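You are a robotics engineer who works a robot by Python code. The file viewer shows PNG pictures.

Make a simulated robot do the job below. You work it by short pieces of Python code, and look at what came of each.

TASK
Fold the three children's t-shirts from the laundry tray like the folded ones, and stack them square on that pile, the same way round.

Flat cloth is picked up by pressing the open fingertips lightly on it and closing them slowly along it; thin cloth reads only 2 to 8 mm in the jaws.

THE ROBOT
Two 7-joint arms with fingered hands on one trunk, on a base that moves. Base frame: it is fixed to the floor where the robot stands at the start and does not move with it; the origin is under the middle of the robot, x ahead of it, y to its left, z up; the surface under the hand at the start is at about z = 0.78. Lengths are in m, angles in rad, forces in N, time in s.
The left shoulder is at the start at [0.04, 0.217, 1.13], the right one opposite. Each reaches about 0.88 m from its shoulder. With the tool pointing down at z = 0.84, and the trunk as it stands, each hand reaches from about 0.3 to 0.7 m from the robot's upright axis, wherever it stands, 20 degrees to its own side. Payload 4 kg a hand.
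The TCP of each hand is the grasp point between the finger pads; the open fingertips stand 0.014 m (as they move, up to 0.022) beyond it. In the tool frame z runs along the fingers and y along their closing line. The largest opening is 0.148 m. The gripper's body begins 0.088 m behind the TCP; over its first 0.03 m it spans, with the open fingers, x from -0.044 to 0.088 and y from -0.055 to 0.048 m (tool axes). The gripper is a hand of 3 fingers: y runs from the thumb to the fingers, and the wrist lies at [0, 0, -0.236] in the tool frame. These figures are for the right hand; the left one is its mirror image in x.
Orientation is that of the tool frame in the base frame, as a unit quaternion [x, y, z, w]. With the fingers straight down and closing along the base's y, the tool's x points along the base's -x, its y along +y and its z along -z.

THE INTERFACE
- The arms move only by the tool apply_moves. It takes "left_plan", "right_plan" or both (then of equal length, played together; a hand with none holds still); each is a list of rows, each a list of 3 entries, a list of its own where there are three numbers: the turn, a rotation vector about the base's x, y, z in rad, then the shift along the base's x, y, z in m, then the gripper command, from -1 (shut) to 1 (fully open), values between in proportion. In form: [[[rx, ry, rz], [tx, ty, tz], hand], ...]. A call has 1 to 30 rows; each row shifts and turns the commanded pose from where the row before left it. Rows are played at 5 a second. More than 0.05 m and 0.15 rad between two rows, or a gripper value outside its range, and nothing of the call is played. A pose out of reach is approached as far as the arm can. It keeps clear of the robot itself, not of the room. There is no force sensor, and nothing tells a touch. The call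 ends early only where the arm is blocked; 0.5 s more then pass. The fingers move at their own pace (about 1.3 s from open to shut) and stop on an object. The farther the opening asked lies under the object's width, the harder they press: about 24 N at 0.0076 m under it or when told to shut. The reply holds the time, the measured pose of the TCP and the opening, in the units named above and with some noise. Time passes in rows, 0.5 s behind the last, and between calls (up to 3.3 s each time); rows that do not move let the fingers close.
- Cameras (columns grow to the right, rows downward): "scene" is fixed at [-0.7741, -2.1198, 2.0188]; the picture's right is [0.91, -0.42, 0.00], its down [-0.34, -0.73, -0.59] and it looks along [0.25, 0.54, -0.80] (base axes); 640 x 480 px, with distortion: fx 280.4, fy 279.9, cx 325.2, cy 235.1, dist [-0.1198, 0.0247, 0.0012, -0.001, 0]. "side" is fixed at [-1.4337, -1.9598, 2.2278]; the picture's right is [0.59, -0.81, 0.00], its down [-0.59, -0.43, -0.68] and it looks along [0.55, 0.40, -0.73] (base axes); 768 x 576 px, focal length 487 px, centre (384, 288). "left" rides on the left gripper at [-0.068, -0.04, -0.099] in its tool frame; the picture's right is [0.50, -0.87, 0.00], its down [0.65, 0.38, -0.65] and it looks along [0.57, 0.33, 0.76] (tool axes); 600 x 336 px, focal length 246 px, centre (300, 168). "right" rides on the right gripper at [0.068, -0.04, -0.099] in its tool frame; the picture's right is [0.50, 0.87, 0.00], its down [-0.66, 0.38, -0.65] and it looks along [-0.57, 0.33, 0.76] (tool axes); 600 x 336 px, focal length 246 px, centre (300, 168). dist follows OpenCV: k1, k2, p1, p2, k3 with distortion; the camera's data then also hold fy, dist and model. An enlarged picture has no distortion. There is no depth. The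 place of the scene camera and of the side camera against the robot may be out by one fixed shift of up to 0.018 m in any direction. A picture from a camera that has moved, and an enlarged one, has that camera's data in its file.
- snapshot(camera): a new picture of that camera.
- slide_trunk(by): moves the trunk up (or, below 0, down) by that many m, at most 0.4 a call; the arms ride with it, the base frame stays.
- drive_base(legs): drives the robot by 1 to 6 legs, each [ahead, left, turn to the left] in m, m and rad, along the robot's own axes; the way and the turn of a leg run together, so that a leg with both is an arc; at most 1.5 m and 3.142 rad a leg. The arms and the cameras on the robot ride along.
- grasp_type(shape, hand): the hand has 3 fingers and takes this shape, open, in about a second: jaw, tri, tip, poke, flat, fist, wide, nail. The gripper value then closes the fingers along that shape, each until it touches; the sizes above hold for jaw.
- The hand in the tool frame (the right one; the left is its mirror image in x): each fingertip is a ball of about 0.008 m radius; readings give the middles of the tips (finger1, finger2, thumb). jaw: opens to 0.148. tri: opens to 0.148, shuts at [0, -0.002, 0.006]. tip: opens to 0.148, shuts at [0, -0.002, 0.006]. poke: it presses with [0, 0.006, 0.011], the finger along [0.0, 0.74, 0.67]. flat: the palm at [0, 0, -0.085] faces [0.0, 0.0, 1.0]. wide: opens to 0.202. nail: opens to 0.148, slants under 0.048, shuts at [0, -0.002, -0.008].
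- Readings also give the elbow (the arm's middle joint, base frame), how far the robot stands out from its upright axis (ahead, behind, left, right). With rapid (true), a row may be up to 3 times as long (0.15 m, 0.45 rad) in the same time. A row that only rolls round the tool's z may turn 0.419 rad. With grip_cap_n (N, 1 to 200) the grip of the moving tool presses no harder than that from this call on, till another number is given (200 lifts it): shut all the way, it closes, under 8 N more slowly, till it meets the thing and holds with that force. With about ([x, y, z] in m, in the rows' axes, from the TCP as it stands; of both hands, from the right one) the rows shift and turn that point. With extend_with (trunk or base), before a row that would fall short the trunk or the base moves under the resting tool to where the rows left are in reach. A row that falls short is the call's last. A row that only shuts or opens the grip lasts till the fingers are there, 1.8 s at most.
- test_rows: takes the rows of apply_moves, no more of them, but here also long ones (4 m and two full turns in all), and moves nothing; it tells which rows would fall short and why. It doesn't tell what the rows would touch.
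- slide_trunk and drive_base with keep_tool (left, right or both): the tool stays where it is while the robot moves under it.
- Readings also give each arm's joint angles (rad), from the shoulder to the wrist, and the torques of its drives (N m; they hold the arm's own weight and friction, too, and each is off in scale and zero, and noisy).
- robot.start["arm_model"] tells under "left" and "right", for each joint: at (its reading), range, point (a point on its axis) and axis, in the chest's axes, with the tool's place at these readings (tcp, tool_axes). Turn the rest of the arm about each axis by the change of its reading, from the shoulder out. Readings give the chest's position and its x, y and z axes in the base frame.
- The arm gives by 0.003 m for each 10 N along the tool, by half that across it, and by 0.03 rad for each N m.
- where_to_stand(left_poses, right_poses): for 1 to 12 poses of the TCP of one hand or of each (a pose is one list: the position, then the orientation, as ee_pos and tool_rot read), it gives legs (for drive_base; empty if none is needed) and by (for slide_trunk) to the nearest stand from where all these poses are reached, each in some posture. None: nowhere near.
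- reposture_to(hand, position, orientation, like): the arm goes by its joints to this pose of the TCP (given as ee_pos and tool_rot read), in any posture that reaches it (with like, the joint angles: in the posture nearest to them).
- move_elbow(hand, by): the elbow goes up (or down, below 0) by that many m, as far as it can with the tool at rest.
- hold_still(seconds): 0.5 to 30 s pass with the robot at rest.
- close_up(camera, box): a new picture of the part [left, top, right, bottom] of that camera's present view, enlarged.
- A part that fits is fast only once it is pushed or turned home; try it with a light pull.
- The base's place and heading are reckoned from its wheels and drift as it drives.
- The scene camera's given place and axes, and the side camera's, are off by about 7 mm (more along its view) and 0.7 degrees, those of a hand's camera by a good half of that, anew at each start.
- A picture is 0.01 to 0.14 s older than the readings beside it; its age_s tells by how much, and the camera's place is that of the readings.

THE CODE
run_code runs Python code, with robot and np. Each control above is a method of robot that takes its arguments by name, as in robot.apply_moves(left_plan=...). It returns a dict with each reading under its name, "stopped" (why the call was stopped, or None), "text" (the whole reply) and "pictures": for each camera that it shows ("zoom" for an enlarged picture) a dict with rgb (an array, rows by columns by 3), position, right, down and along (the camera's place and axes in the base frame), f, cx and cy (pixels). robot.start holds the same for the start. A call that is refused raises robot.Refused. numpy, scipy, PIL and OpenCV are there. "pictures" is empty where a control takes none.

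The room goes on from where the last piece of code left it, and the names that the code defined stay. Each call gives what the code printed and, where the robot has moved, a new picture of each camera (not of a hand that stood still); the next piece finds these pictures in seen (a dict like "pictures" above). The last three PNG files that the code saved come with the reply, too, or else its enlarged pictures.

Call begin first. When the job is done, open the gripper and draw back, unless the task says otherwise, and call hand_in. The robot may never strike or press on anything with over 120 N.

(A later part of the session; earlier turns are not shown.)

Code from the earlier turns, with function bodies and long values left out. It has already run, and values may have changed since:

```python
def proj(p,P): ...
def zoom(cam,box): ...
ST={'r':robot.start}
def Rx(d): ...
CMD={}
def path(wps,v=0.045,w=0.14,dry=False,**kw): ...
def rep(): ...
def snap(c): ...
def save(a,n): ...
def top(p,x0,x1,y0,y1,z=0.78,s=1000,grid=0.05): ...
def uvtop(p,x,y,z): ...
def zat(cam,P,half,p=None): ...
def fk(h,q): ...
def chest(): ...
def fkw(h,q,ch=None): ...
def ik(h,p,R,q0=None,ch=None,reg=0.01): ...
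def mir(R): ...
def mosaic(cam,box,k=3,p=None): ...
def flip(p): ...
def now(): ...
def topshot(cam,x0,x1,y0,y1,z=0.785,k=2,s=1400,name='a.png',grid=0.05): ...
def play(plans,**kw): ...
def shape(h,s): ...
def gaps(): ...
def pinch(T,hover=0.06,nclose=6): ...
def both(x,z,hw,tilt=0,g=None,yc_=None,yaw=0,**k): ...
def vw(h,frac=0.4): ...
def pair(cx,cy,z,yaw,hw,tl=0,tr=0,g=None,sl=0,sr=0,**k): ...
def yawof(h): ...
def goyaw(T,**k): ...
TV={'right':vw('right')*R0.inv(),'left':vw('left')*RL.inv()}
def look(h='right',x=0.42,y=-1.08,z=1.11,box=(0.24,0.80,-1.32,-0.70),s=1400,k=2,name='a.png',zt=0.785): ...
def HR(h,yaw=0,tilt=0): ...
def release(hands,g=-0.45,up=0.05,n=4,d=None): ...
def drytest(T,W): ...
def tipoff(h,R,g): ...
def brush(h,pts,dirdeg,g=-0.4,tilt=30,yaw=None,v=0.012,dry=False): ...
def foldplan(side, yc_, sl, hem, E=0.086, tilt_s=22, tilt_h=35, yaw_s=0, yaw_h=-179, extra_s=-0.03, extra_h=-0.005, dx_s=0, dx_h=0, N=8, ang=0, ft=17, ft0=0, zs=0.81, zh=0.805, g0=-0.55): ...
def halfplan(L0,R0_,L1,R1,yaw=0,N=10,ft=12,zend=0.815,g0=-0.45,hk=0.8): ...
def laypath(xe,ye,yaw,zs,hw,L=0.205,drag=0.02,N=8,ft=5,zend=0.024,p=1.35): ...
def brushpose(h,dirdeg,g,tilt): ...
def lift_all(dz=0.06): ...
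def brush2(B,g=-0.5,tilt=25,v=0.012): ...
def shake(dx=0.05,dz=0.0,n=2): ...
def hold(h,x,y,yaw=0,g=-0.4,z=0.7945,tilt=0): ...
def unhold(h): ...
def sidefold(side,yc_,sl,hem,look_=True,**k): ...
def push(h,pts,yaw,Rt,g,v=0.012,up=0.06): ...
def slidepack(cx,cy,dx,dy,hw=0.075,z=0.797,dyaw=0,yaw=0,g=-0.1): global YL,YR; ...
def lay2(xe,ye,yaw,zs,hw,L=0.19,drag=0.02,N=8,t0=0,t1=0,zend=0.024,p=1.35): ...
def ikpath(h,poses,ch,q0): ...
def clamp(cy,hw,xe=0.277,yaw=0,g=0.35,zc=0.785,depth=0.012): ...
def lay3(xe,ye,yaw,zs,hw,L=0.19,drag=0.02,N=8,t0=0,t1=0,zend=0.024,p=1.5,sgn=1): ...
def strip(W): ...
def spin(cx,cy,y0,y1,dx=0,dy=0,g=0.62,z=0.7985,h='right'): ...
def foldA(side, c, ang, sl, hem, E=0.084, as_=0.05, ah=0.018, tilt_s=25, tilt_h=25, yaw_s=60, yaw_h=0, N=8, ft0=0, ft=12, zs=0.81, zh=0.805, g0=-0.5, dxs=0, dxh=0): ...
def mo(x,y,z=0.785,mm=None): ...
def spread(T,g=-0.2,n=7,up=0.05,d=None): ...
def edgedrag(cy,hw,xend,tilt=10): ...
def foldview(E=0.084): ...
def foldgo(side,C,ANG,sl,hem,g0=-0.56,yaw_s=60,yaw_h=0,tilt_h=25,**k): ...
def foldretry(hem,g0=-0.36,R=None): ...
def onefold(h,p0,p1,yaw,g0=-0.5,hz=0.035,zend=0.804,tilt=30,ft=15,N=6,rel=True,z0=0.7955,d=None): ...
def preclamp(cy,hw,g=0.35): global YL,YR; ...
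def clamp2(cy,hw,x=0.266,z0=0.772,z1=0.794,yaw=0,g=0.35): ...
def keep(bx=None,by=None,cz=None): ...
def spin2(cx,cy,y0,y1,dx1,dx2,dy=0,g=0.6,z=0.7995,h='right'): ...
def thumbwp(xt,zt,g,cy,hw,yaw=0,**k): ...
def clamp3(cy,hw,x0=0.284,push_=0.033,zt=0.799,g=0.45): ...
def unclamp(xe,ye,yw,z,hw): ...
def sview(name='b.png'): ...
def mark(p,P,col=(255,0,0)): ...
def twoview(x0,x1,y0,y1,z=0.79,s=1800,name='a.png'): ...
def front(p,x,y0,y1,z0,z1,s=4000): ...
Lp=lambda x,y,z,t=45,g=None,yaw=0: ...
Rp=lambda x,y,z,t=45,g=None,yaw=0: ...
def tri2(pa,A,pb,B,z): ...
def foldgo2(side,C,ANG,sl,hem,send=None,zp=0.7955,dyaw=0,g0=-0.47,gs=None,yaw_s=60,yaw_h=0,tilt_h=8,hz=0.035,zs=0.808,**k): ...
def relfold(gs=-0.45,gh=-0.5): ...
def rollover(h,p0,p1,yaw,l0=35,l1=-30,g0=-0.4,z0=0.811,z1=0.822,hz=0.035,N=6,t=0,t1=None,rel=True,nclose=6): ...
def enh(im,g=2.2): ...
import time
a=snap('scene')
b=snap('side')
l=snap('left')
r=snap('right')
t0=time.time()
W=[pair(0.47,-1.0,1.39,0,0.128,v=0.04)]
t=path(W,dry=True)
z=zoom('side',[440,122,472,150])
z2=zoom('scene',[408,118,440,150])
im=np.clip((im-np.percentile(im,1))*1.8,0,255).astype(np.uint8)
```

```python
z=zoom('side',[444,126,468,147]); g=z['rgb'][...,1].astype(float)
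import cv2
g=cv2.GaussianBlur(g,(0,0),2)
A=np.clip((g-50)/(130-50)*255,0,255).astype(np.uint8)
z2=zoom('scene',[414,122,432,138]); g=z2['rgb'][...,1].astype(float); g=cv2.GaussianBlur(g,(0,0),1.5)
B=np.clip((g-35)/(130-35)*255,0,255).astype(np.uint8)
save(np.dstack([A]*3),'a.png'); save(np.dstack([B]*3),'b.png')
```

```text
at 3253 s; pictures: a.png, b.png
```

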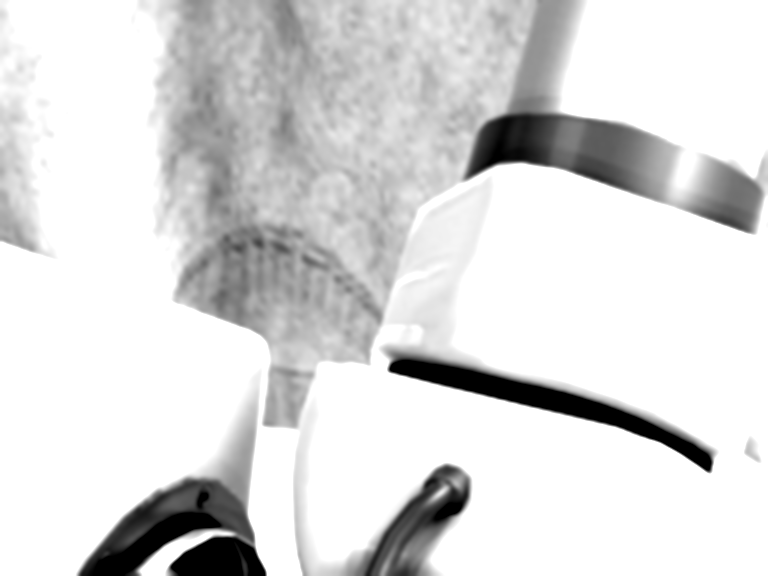

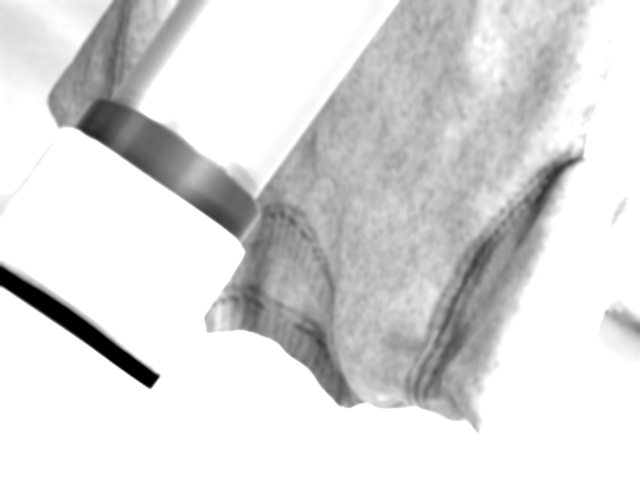

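```python
t0=time.time()
ok=edgedrag(-1.03,0.131,0.665,tilt=4); print(ok,time.time()-t0)
a,b=twoview(0.24,0.74,-1.33,-0.73,s=1100)
s=snap('scene')
```

```text
(0.0161, 0.0153)
True 143.54978966712952
at 3267 s; pictures: scene, right, left, side, a.png
```

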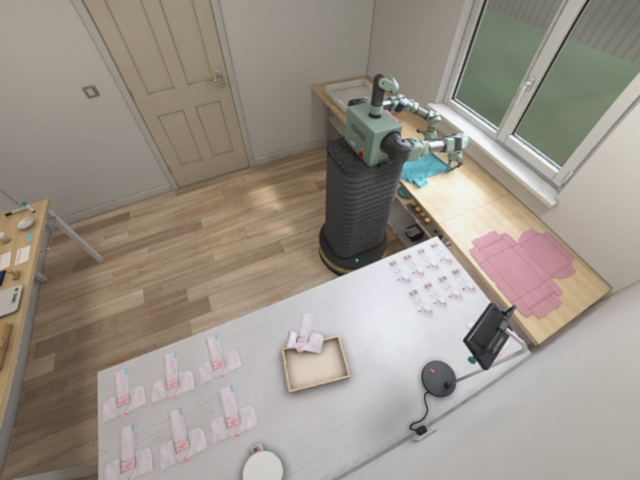

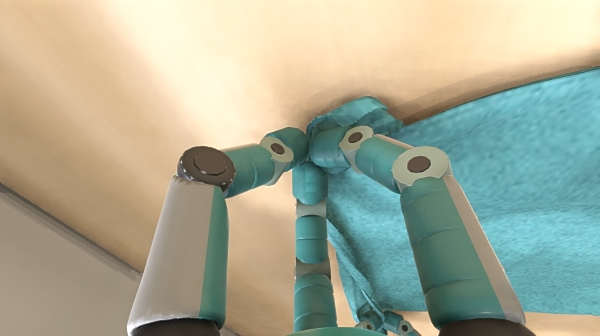

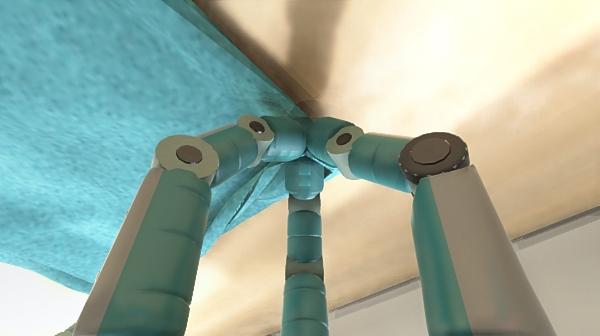

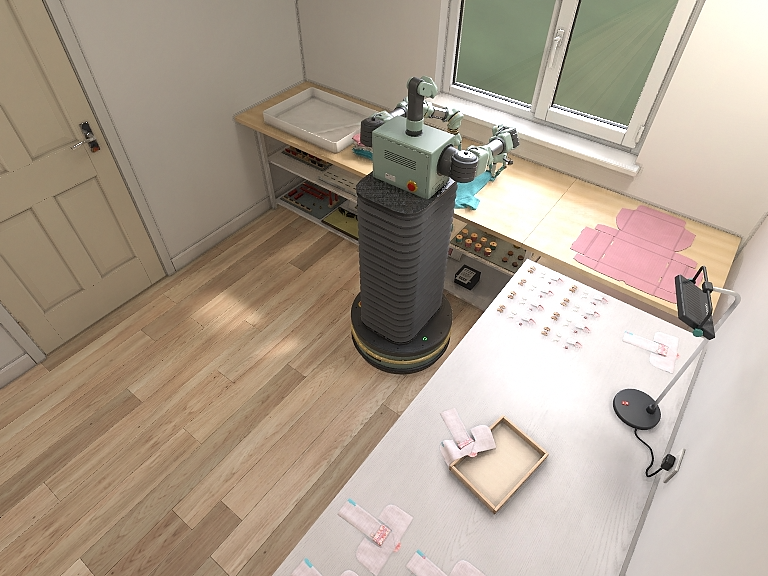

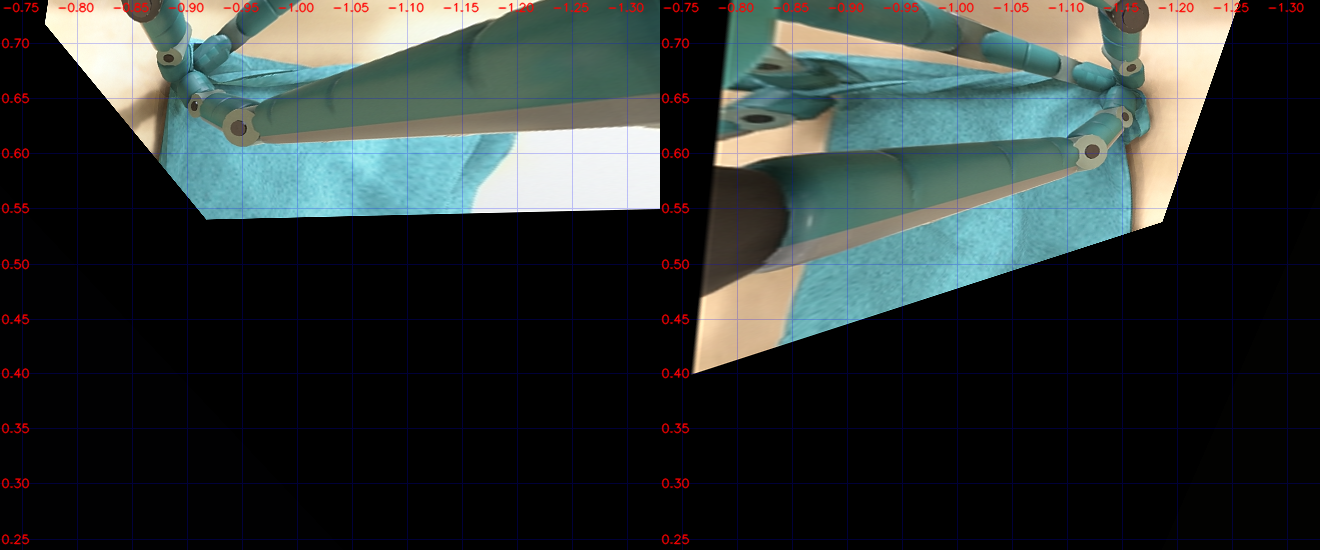

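```python
t0=time.time()
path([pair(0.668,-1.03,0.80,0,0.135,4,4,v=0.01)])
release(['left','right'],g=-0.3,up=0.06,n=5)
m=look(x=0.42,y=-1.11,box=(0.22,0.74,-1.33,-0.73),s=1800); print(time.time()-t0,now())
```

```text
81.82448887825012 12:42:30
at 3277 s; pictures: scene, right, left, side, a.png
```

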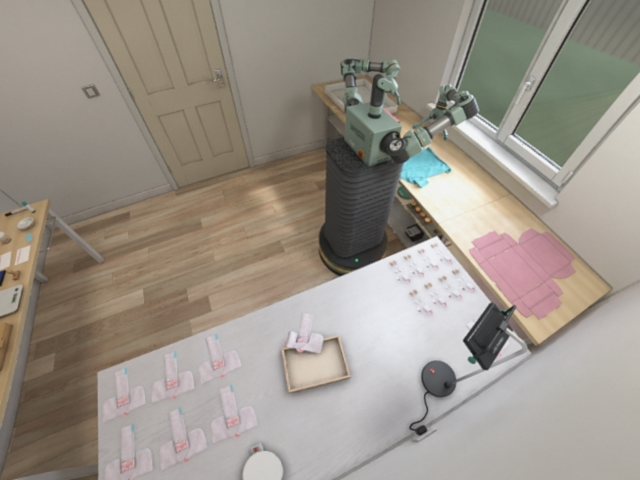

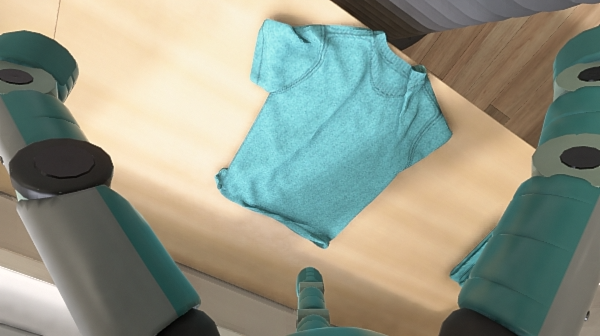

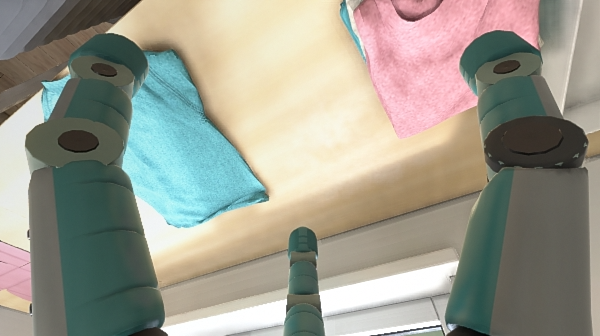

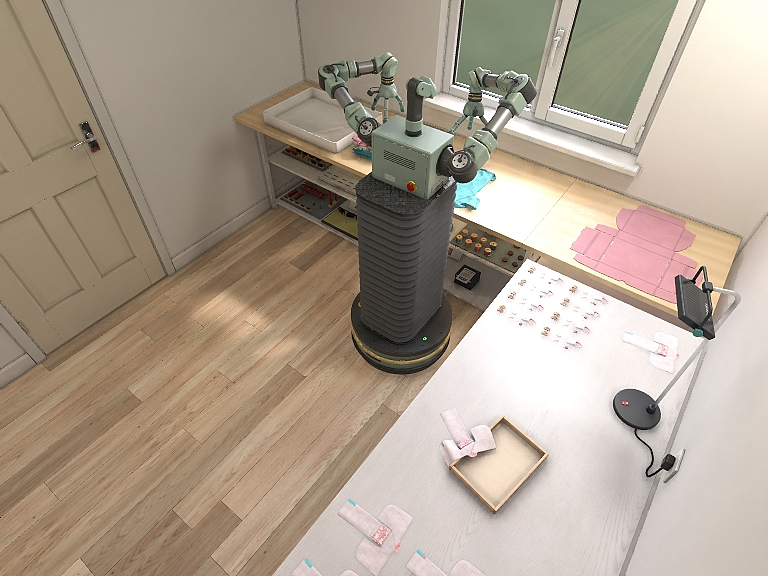

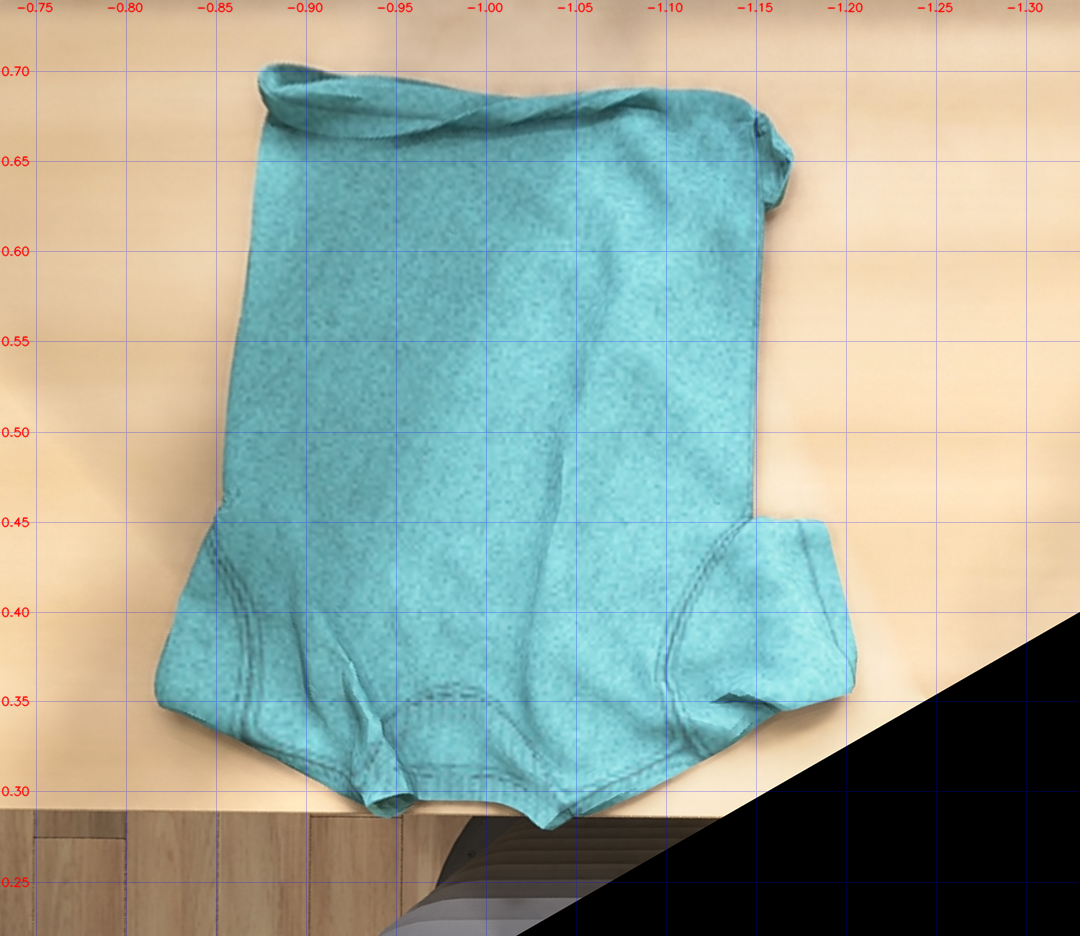

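```python
z=zoom('right',[205,160,345,255]); save(enh(z['rgb']) if False else z['rgb'],'a.png')
z=zoom('left',[120,60,290,240]); save(z['rgb'],'b.png')
z=zoom('right',[370,50,470,170]); save(z['rgb'],'c.png')
```

```text
at 3277 s; pictures: a.png, b.png, c.png
```

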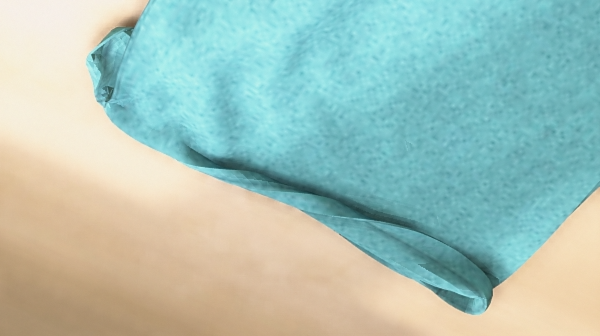

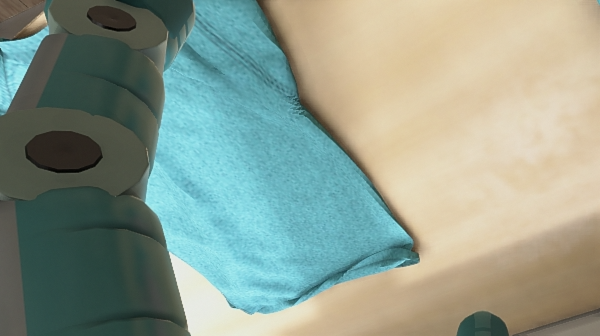

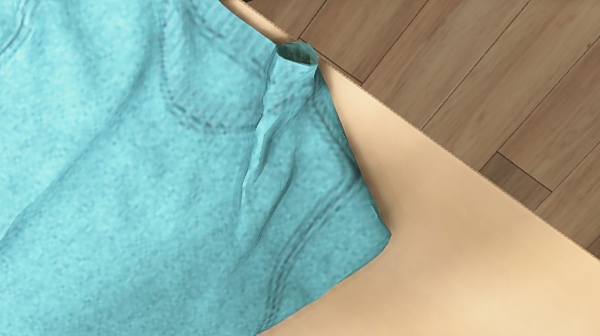

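```python
t0=time.time()
shape('right','jaw')
goyaw({'left':([0.385,-0.905,0.88],0,None,-0.55),'right':([0.60,-1.12,0.88],0,None,-0.55)})
T={'left':([0.385,-0.905,0.7955],HR('left',0),-0.55),'right':([0.60,-1.12,0.7955],HR('right',0),-0.55)}
W=[{'left':([0.385,-0.915,0.83],None,None),'right':([0.59,-1.12,0.83],None,None),'v':0.015},
   {'left':([0.38,-0.95,0.86],Rx(15)*HR('left',0),None),'right':([0.565,-1.12,0.86],HR('right',0,15),None),'v':0.015},
   {'left':([0.375,-0.985,0.855],Rx(25)*HR('left',0),None),'right':([0.54,-1.12,0.855],HR('right',0,25),None),'v':0.015}]
t=path([{h:T[h] for h in T}]+W,dry=True); print(t[:200])
if 'short' not in t:
    pinch(T,nclose=7); path(W); print(gaps())
    a,b=twoview(0.24,0.74,-1.28,-0.78,s=1300)
    save(zoom('scene',[390,120,480,190]),'c.png')
print(time.time()-t0)
```

```text
every row is in reach
left fingertips at the last pose, as now bent (base frame): [[0.354, -0.993, 0.847], [0.396, -0.993, 0.847], [0.375, -0.96, 0.863]]
right fingertips at the last pose, as now bent
pinch {'left': ([0.3851, -0.9055, 0.7983], 0.0173), 'right': ([0.599, -1.1185, 0.7973], 0.0172)}
STOPPED: stopped in row 10 (left hand): the arm was blocked (arm near the other arm); the commanded pose is now the measured one
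!! ['stopped in row 10 (left hand): the arm was blocked (arm near the other arm); the commanded pose is now the measured one']
(0.016, 0.0171)
186.2293403148651
at 3292 s; pictures: scene, right, left, side, a.png, c.png
```

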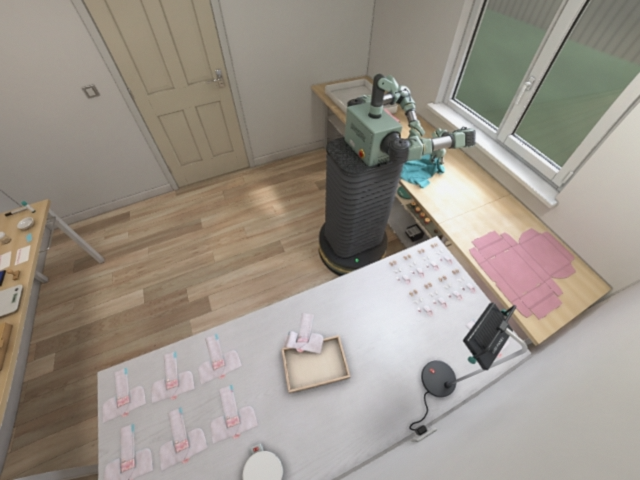

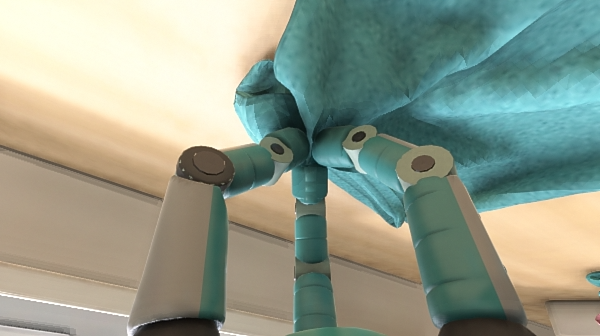

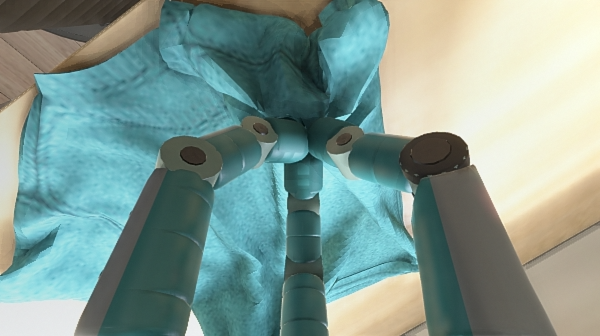

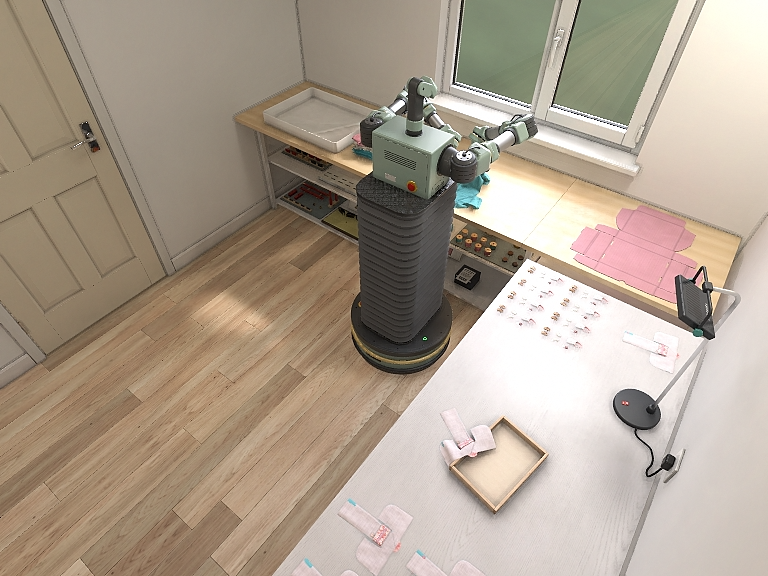

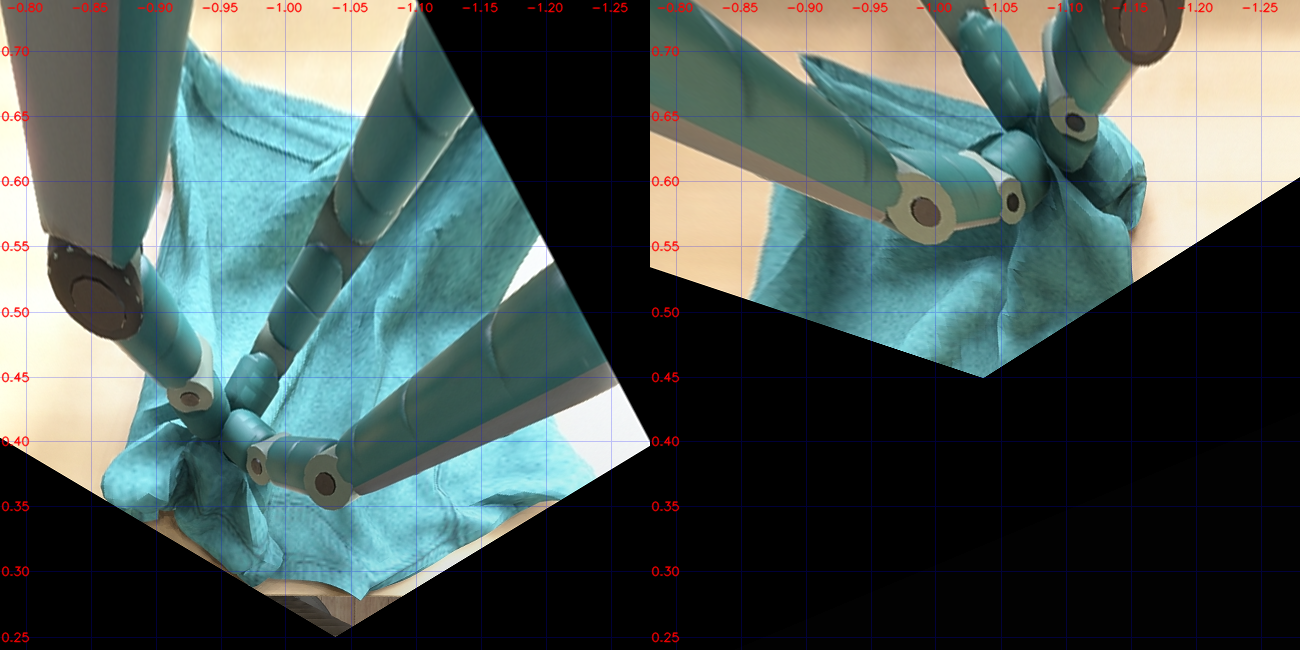

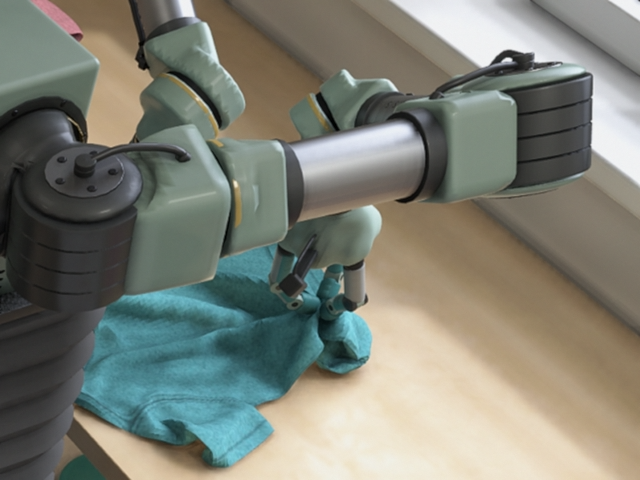

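```python
CMD.clear(); print(ST['r']['left_ee_pos'],ST['r']['right_ee_pos'],now())
z=zoom('left',[230,0,430,140]); save(z['rgb'],'a.png')
z=zoom('right',[200,30,360,160]); save(z['rgb'],'b.png')
z=zoom('scene',[425,152,455,178]); save(z['rgb'],'c.png')
```

```text
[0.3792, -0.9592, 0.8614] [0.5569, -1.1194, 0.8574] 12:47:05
at 3298 s; pictures: a.png, b.png, c.png
```

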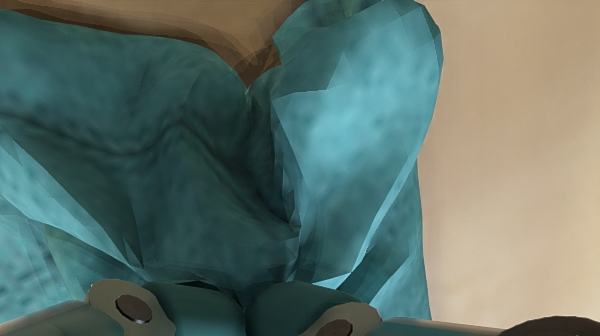

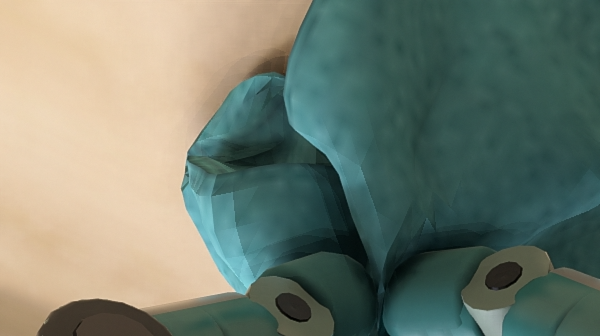

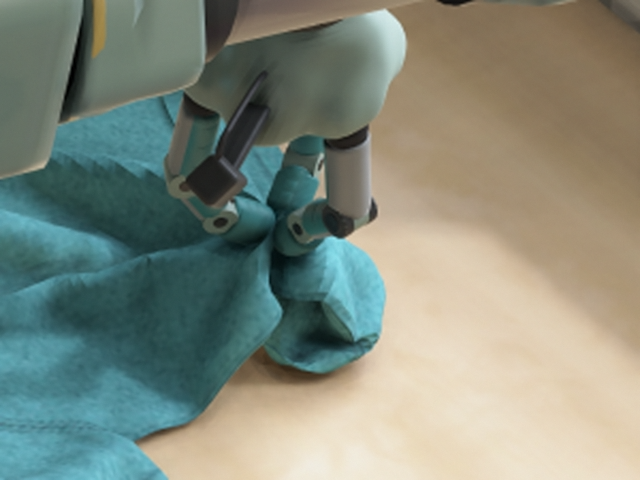

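```python
t0=time.time()
path([{'left':([0.38,-0.95,0.865],HR('left',0),None),'right':([0.53,-1.14,0.865],HR('right',0,8),None),'v':0.02},
      {'right':([0.52,-1.14,0.83],HR('right',0,8),None),'v':0.02},{'right':([0.53,-1.14,0.808],HR('right',0,4),None),'v':0.02}])
release(['right'],g=-0.4,up=0.07,n=4)
goyaw({'right':([0.50,-1.30,1.0],0,None,1)})
path([{'left':([0.39,-0.975,0.875],Rx(15)*HR('left',0),None),'v':0.02},{'left':([0.39,-1.01,0.855],Rx(30)*HR('left',0),None),'v':0.02},{'left':([0.39,-1.02,0.825],Rx(30)*HR('left',0),None),'v':0.02}])
print(gaps())
goyaw({'right':([0.44,-1.22,1.11],0,TV['right'],1)}); shape('right','wide')
a=topshot('right',0.24,0.74,-1.28,-0.78,s=1400,name=None); b=top(snap('left'),0.24,0.74,-1.28,-0.78,0.79,1400)
save(np.hstack([top(a,0.24,0.74,-1.28,-0.78,0.785,1400),b]),'a.png')
print(time.time()-t0)
```

```text
(0.0161, 0.1472)
250.48632192611694
at 3311 s; pictures: scene, right, left, side, a.png
```

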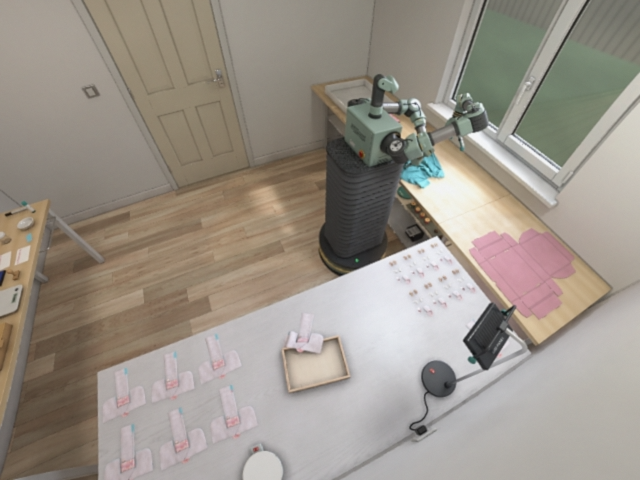

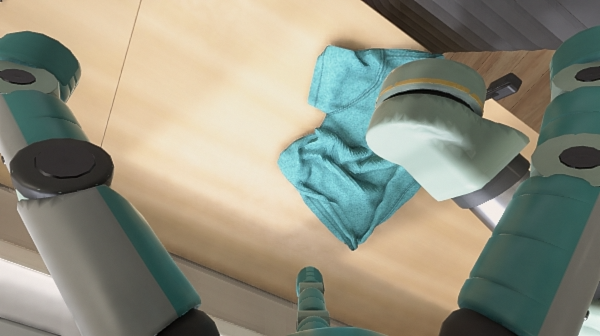

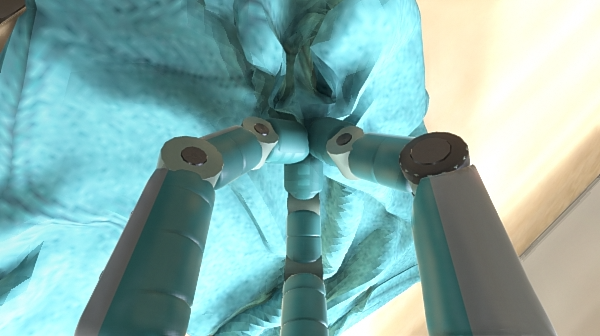

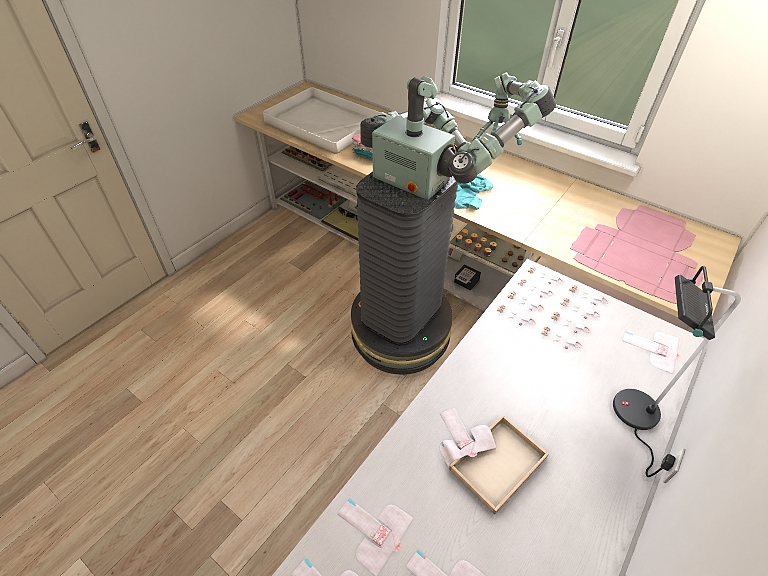

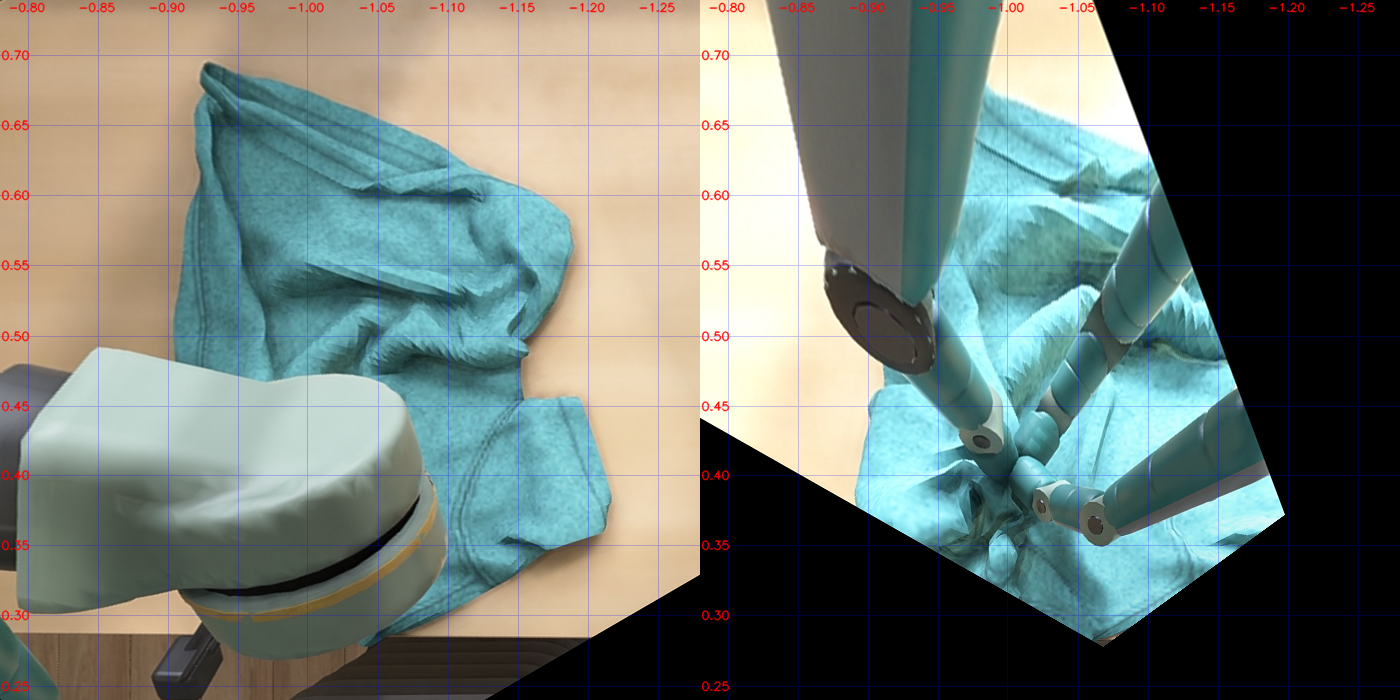

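```python
t0=time.time()
release(['left'],g=-0.4,up=0.07,n=4)
goyaw({'left':([0.40,-0.78,1.10],0,TV['left'],1),'right':([0.42,-1.12,1.08],0,TV['right'],1)}); 
m=topshot('right',0.24,0.74,-1.28,-0.78,s=2000)
save(snap('left')['rgb'],'b.png')
print(time.time()-t0,now())
```

```text
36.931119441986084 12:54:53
at 3318 s; pictures: scene, right, left, side, a.png, b.png
```

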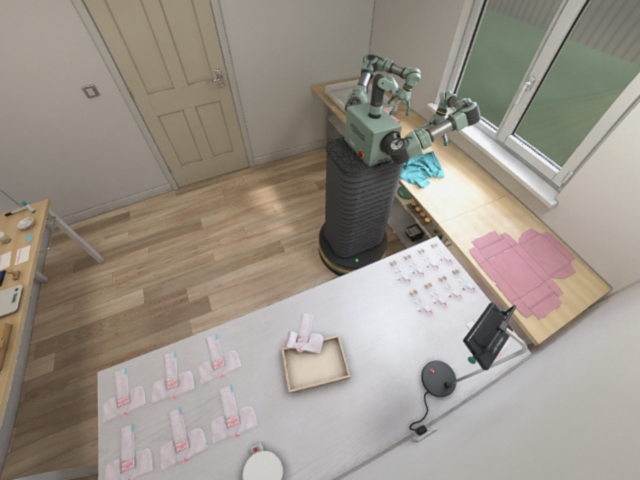

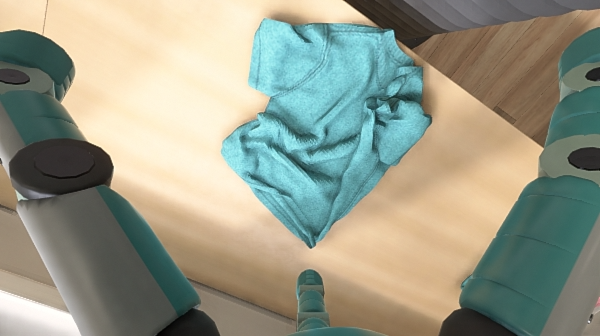

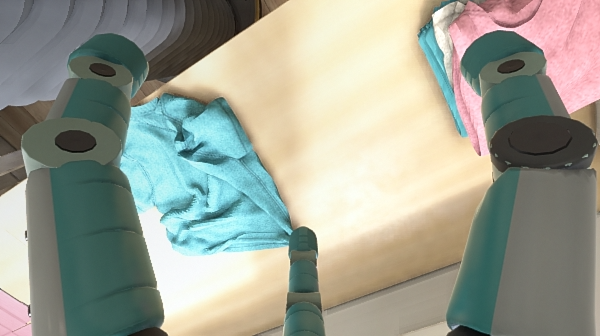

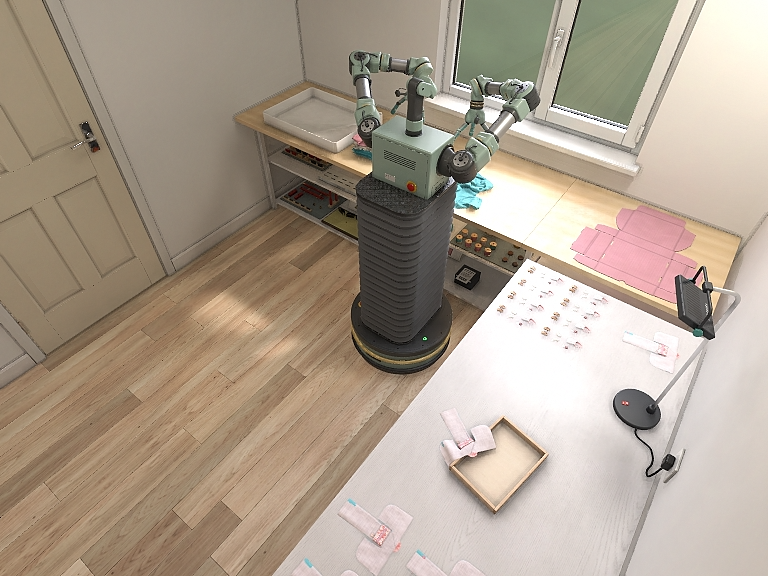

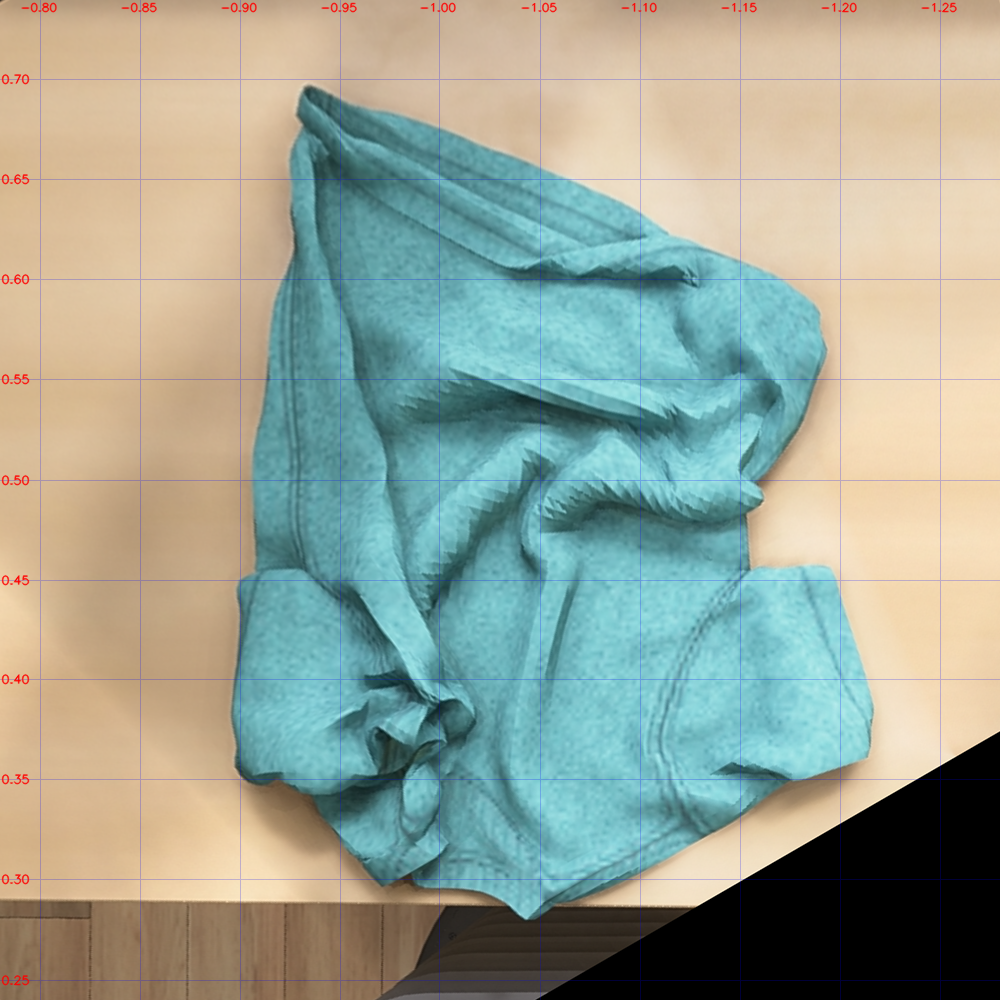

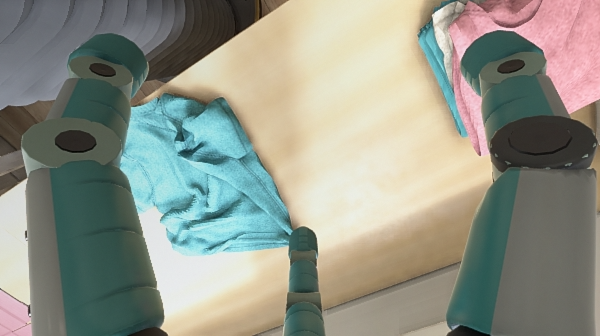

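```python
t0=time.time()
shape('right','jaw')
goyaw({'left':([0.395,-0.915,0.89],0,None,-0.55),'right':([0.572,-1.165,0.89],0,None,-0.55)})
T={'left':([0.395,-0.917,0.7975],HR('left',0),-0.55),'right':([0.570,-1.170,0.7955],HR('right',0),-0.55)}
W=[{'left':([0.395,-0.905,0.82],None,None),'right':([0.58,-1.17,0.82],None,None),'v':0.02},
   {'left':([0.39,-0.85,0.825],None,None),'right':([0.635,-1.17,0.825],HR('right',0,10),None),'v':0.02},
   {'left':([0.385,-0.805,0.806],None,None),'right':([0.685,-1.162,0.806],HR('right',0,18),None),'v':0.016}]
t=path([{h:T[h] for h in T}]+W,dry=True); print(t[:200])
if 'short' not in t:
    pinch(T,nclose=7); path(W); print(gaps())
    a,b=twoview(0.24,0.76,-1.26,-0.74,s=1300)
    save(zoom('scene',[390,120,480,190]),'c.png')
print(time.time()-t0)
```

```text
every row is in reach
left fingertips at the last pose, as now bent (base frame): [[0.365, -0.817, 0.8], [0.406, -0.817, 0.799], [0.385, -0.78, 0.799]]
right fingertips at the last pose, as now bent (
pinch {'left': ([0.3966, -0.9176, 0.797], 0.0187), 'right': ([0.5695, -1.172, 0.7976], 0.0177)}
(0.0178, 0.0158)
77.02368950843811
at 3329 s; pictures: scene, right, left, side, a.png, c.png
```

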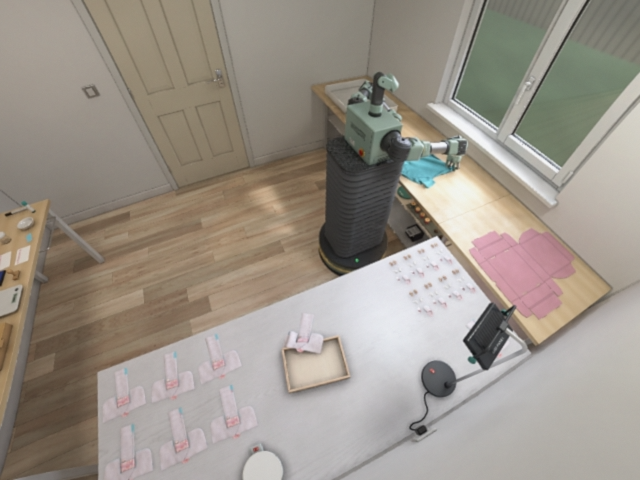

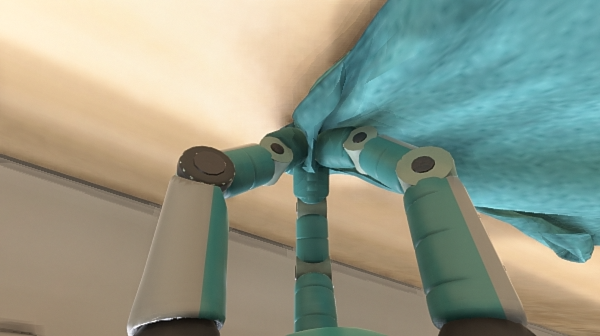

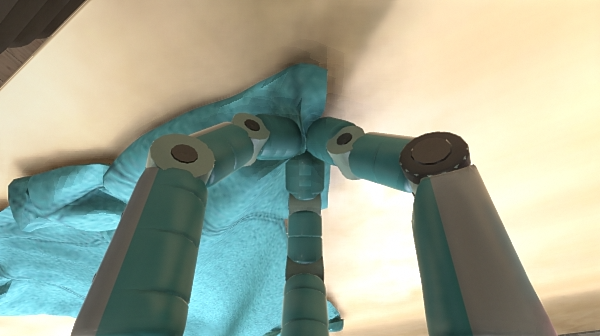

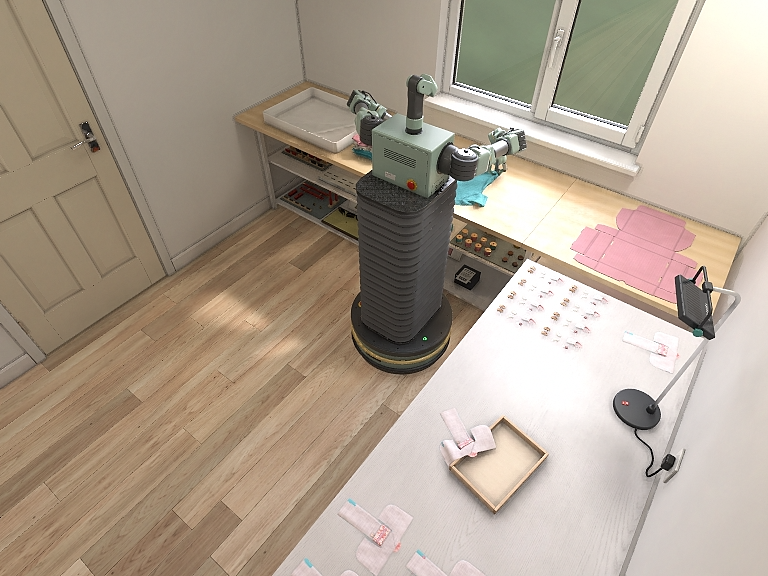

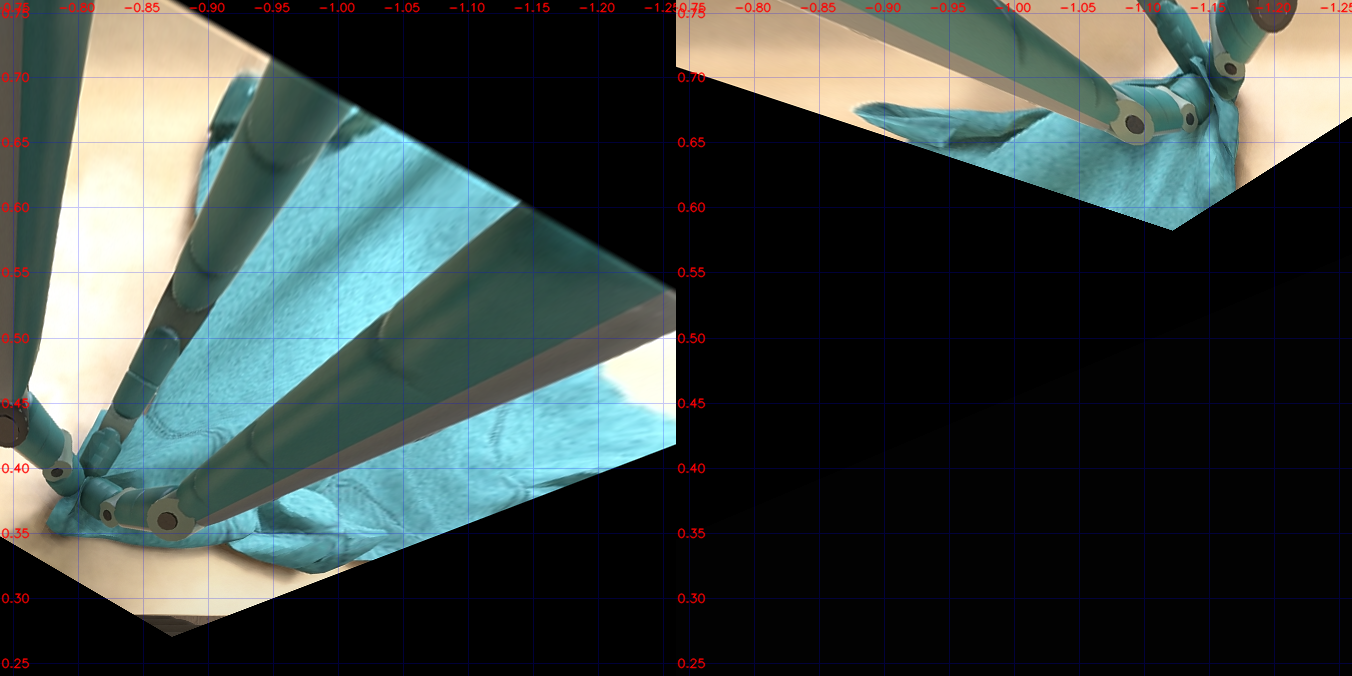

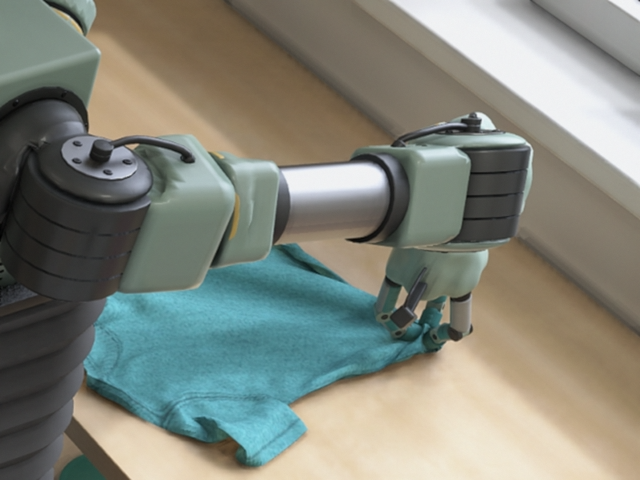

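```python
t0=time.time()
path([{'left':([0.358,-0.795,0.803],None,None),'right':([0.675,-1.162,0.803],None,None),'v':0.015}])
release(['left','right'],g=-0.35,up=0.06,n=5)
m=look(x=0.42,y=-1.10,z=1.09,box=(0.24,0.76,-1.28,-0.72),s=1900); print(time.time()-t0,now())
```

```text
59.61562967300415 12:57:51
at 3338 s; pictures: scene, right, left, side, a.png
```

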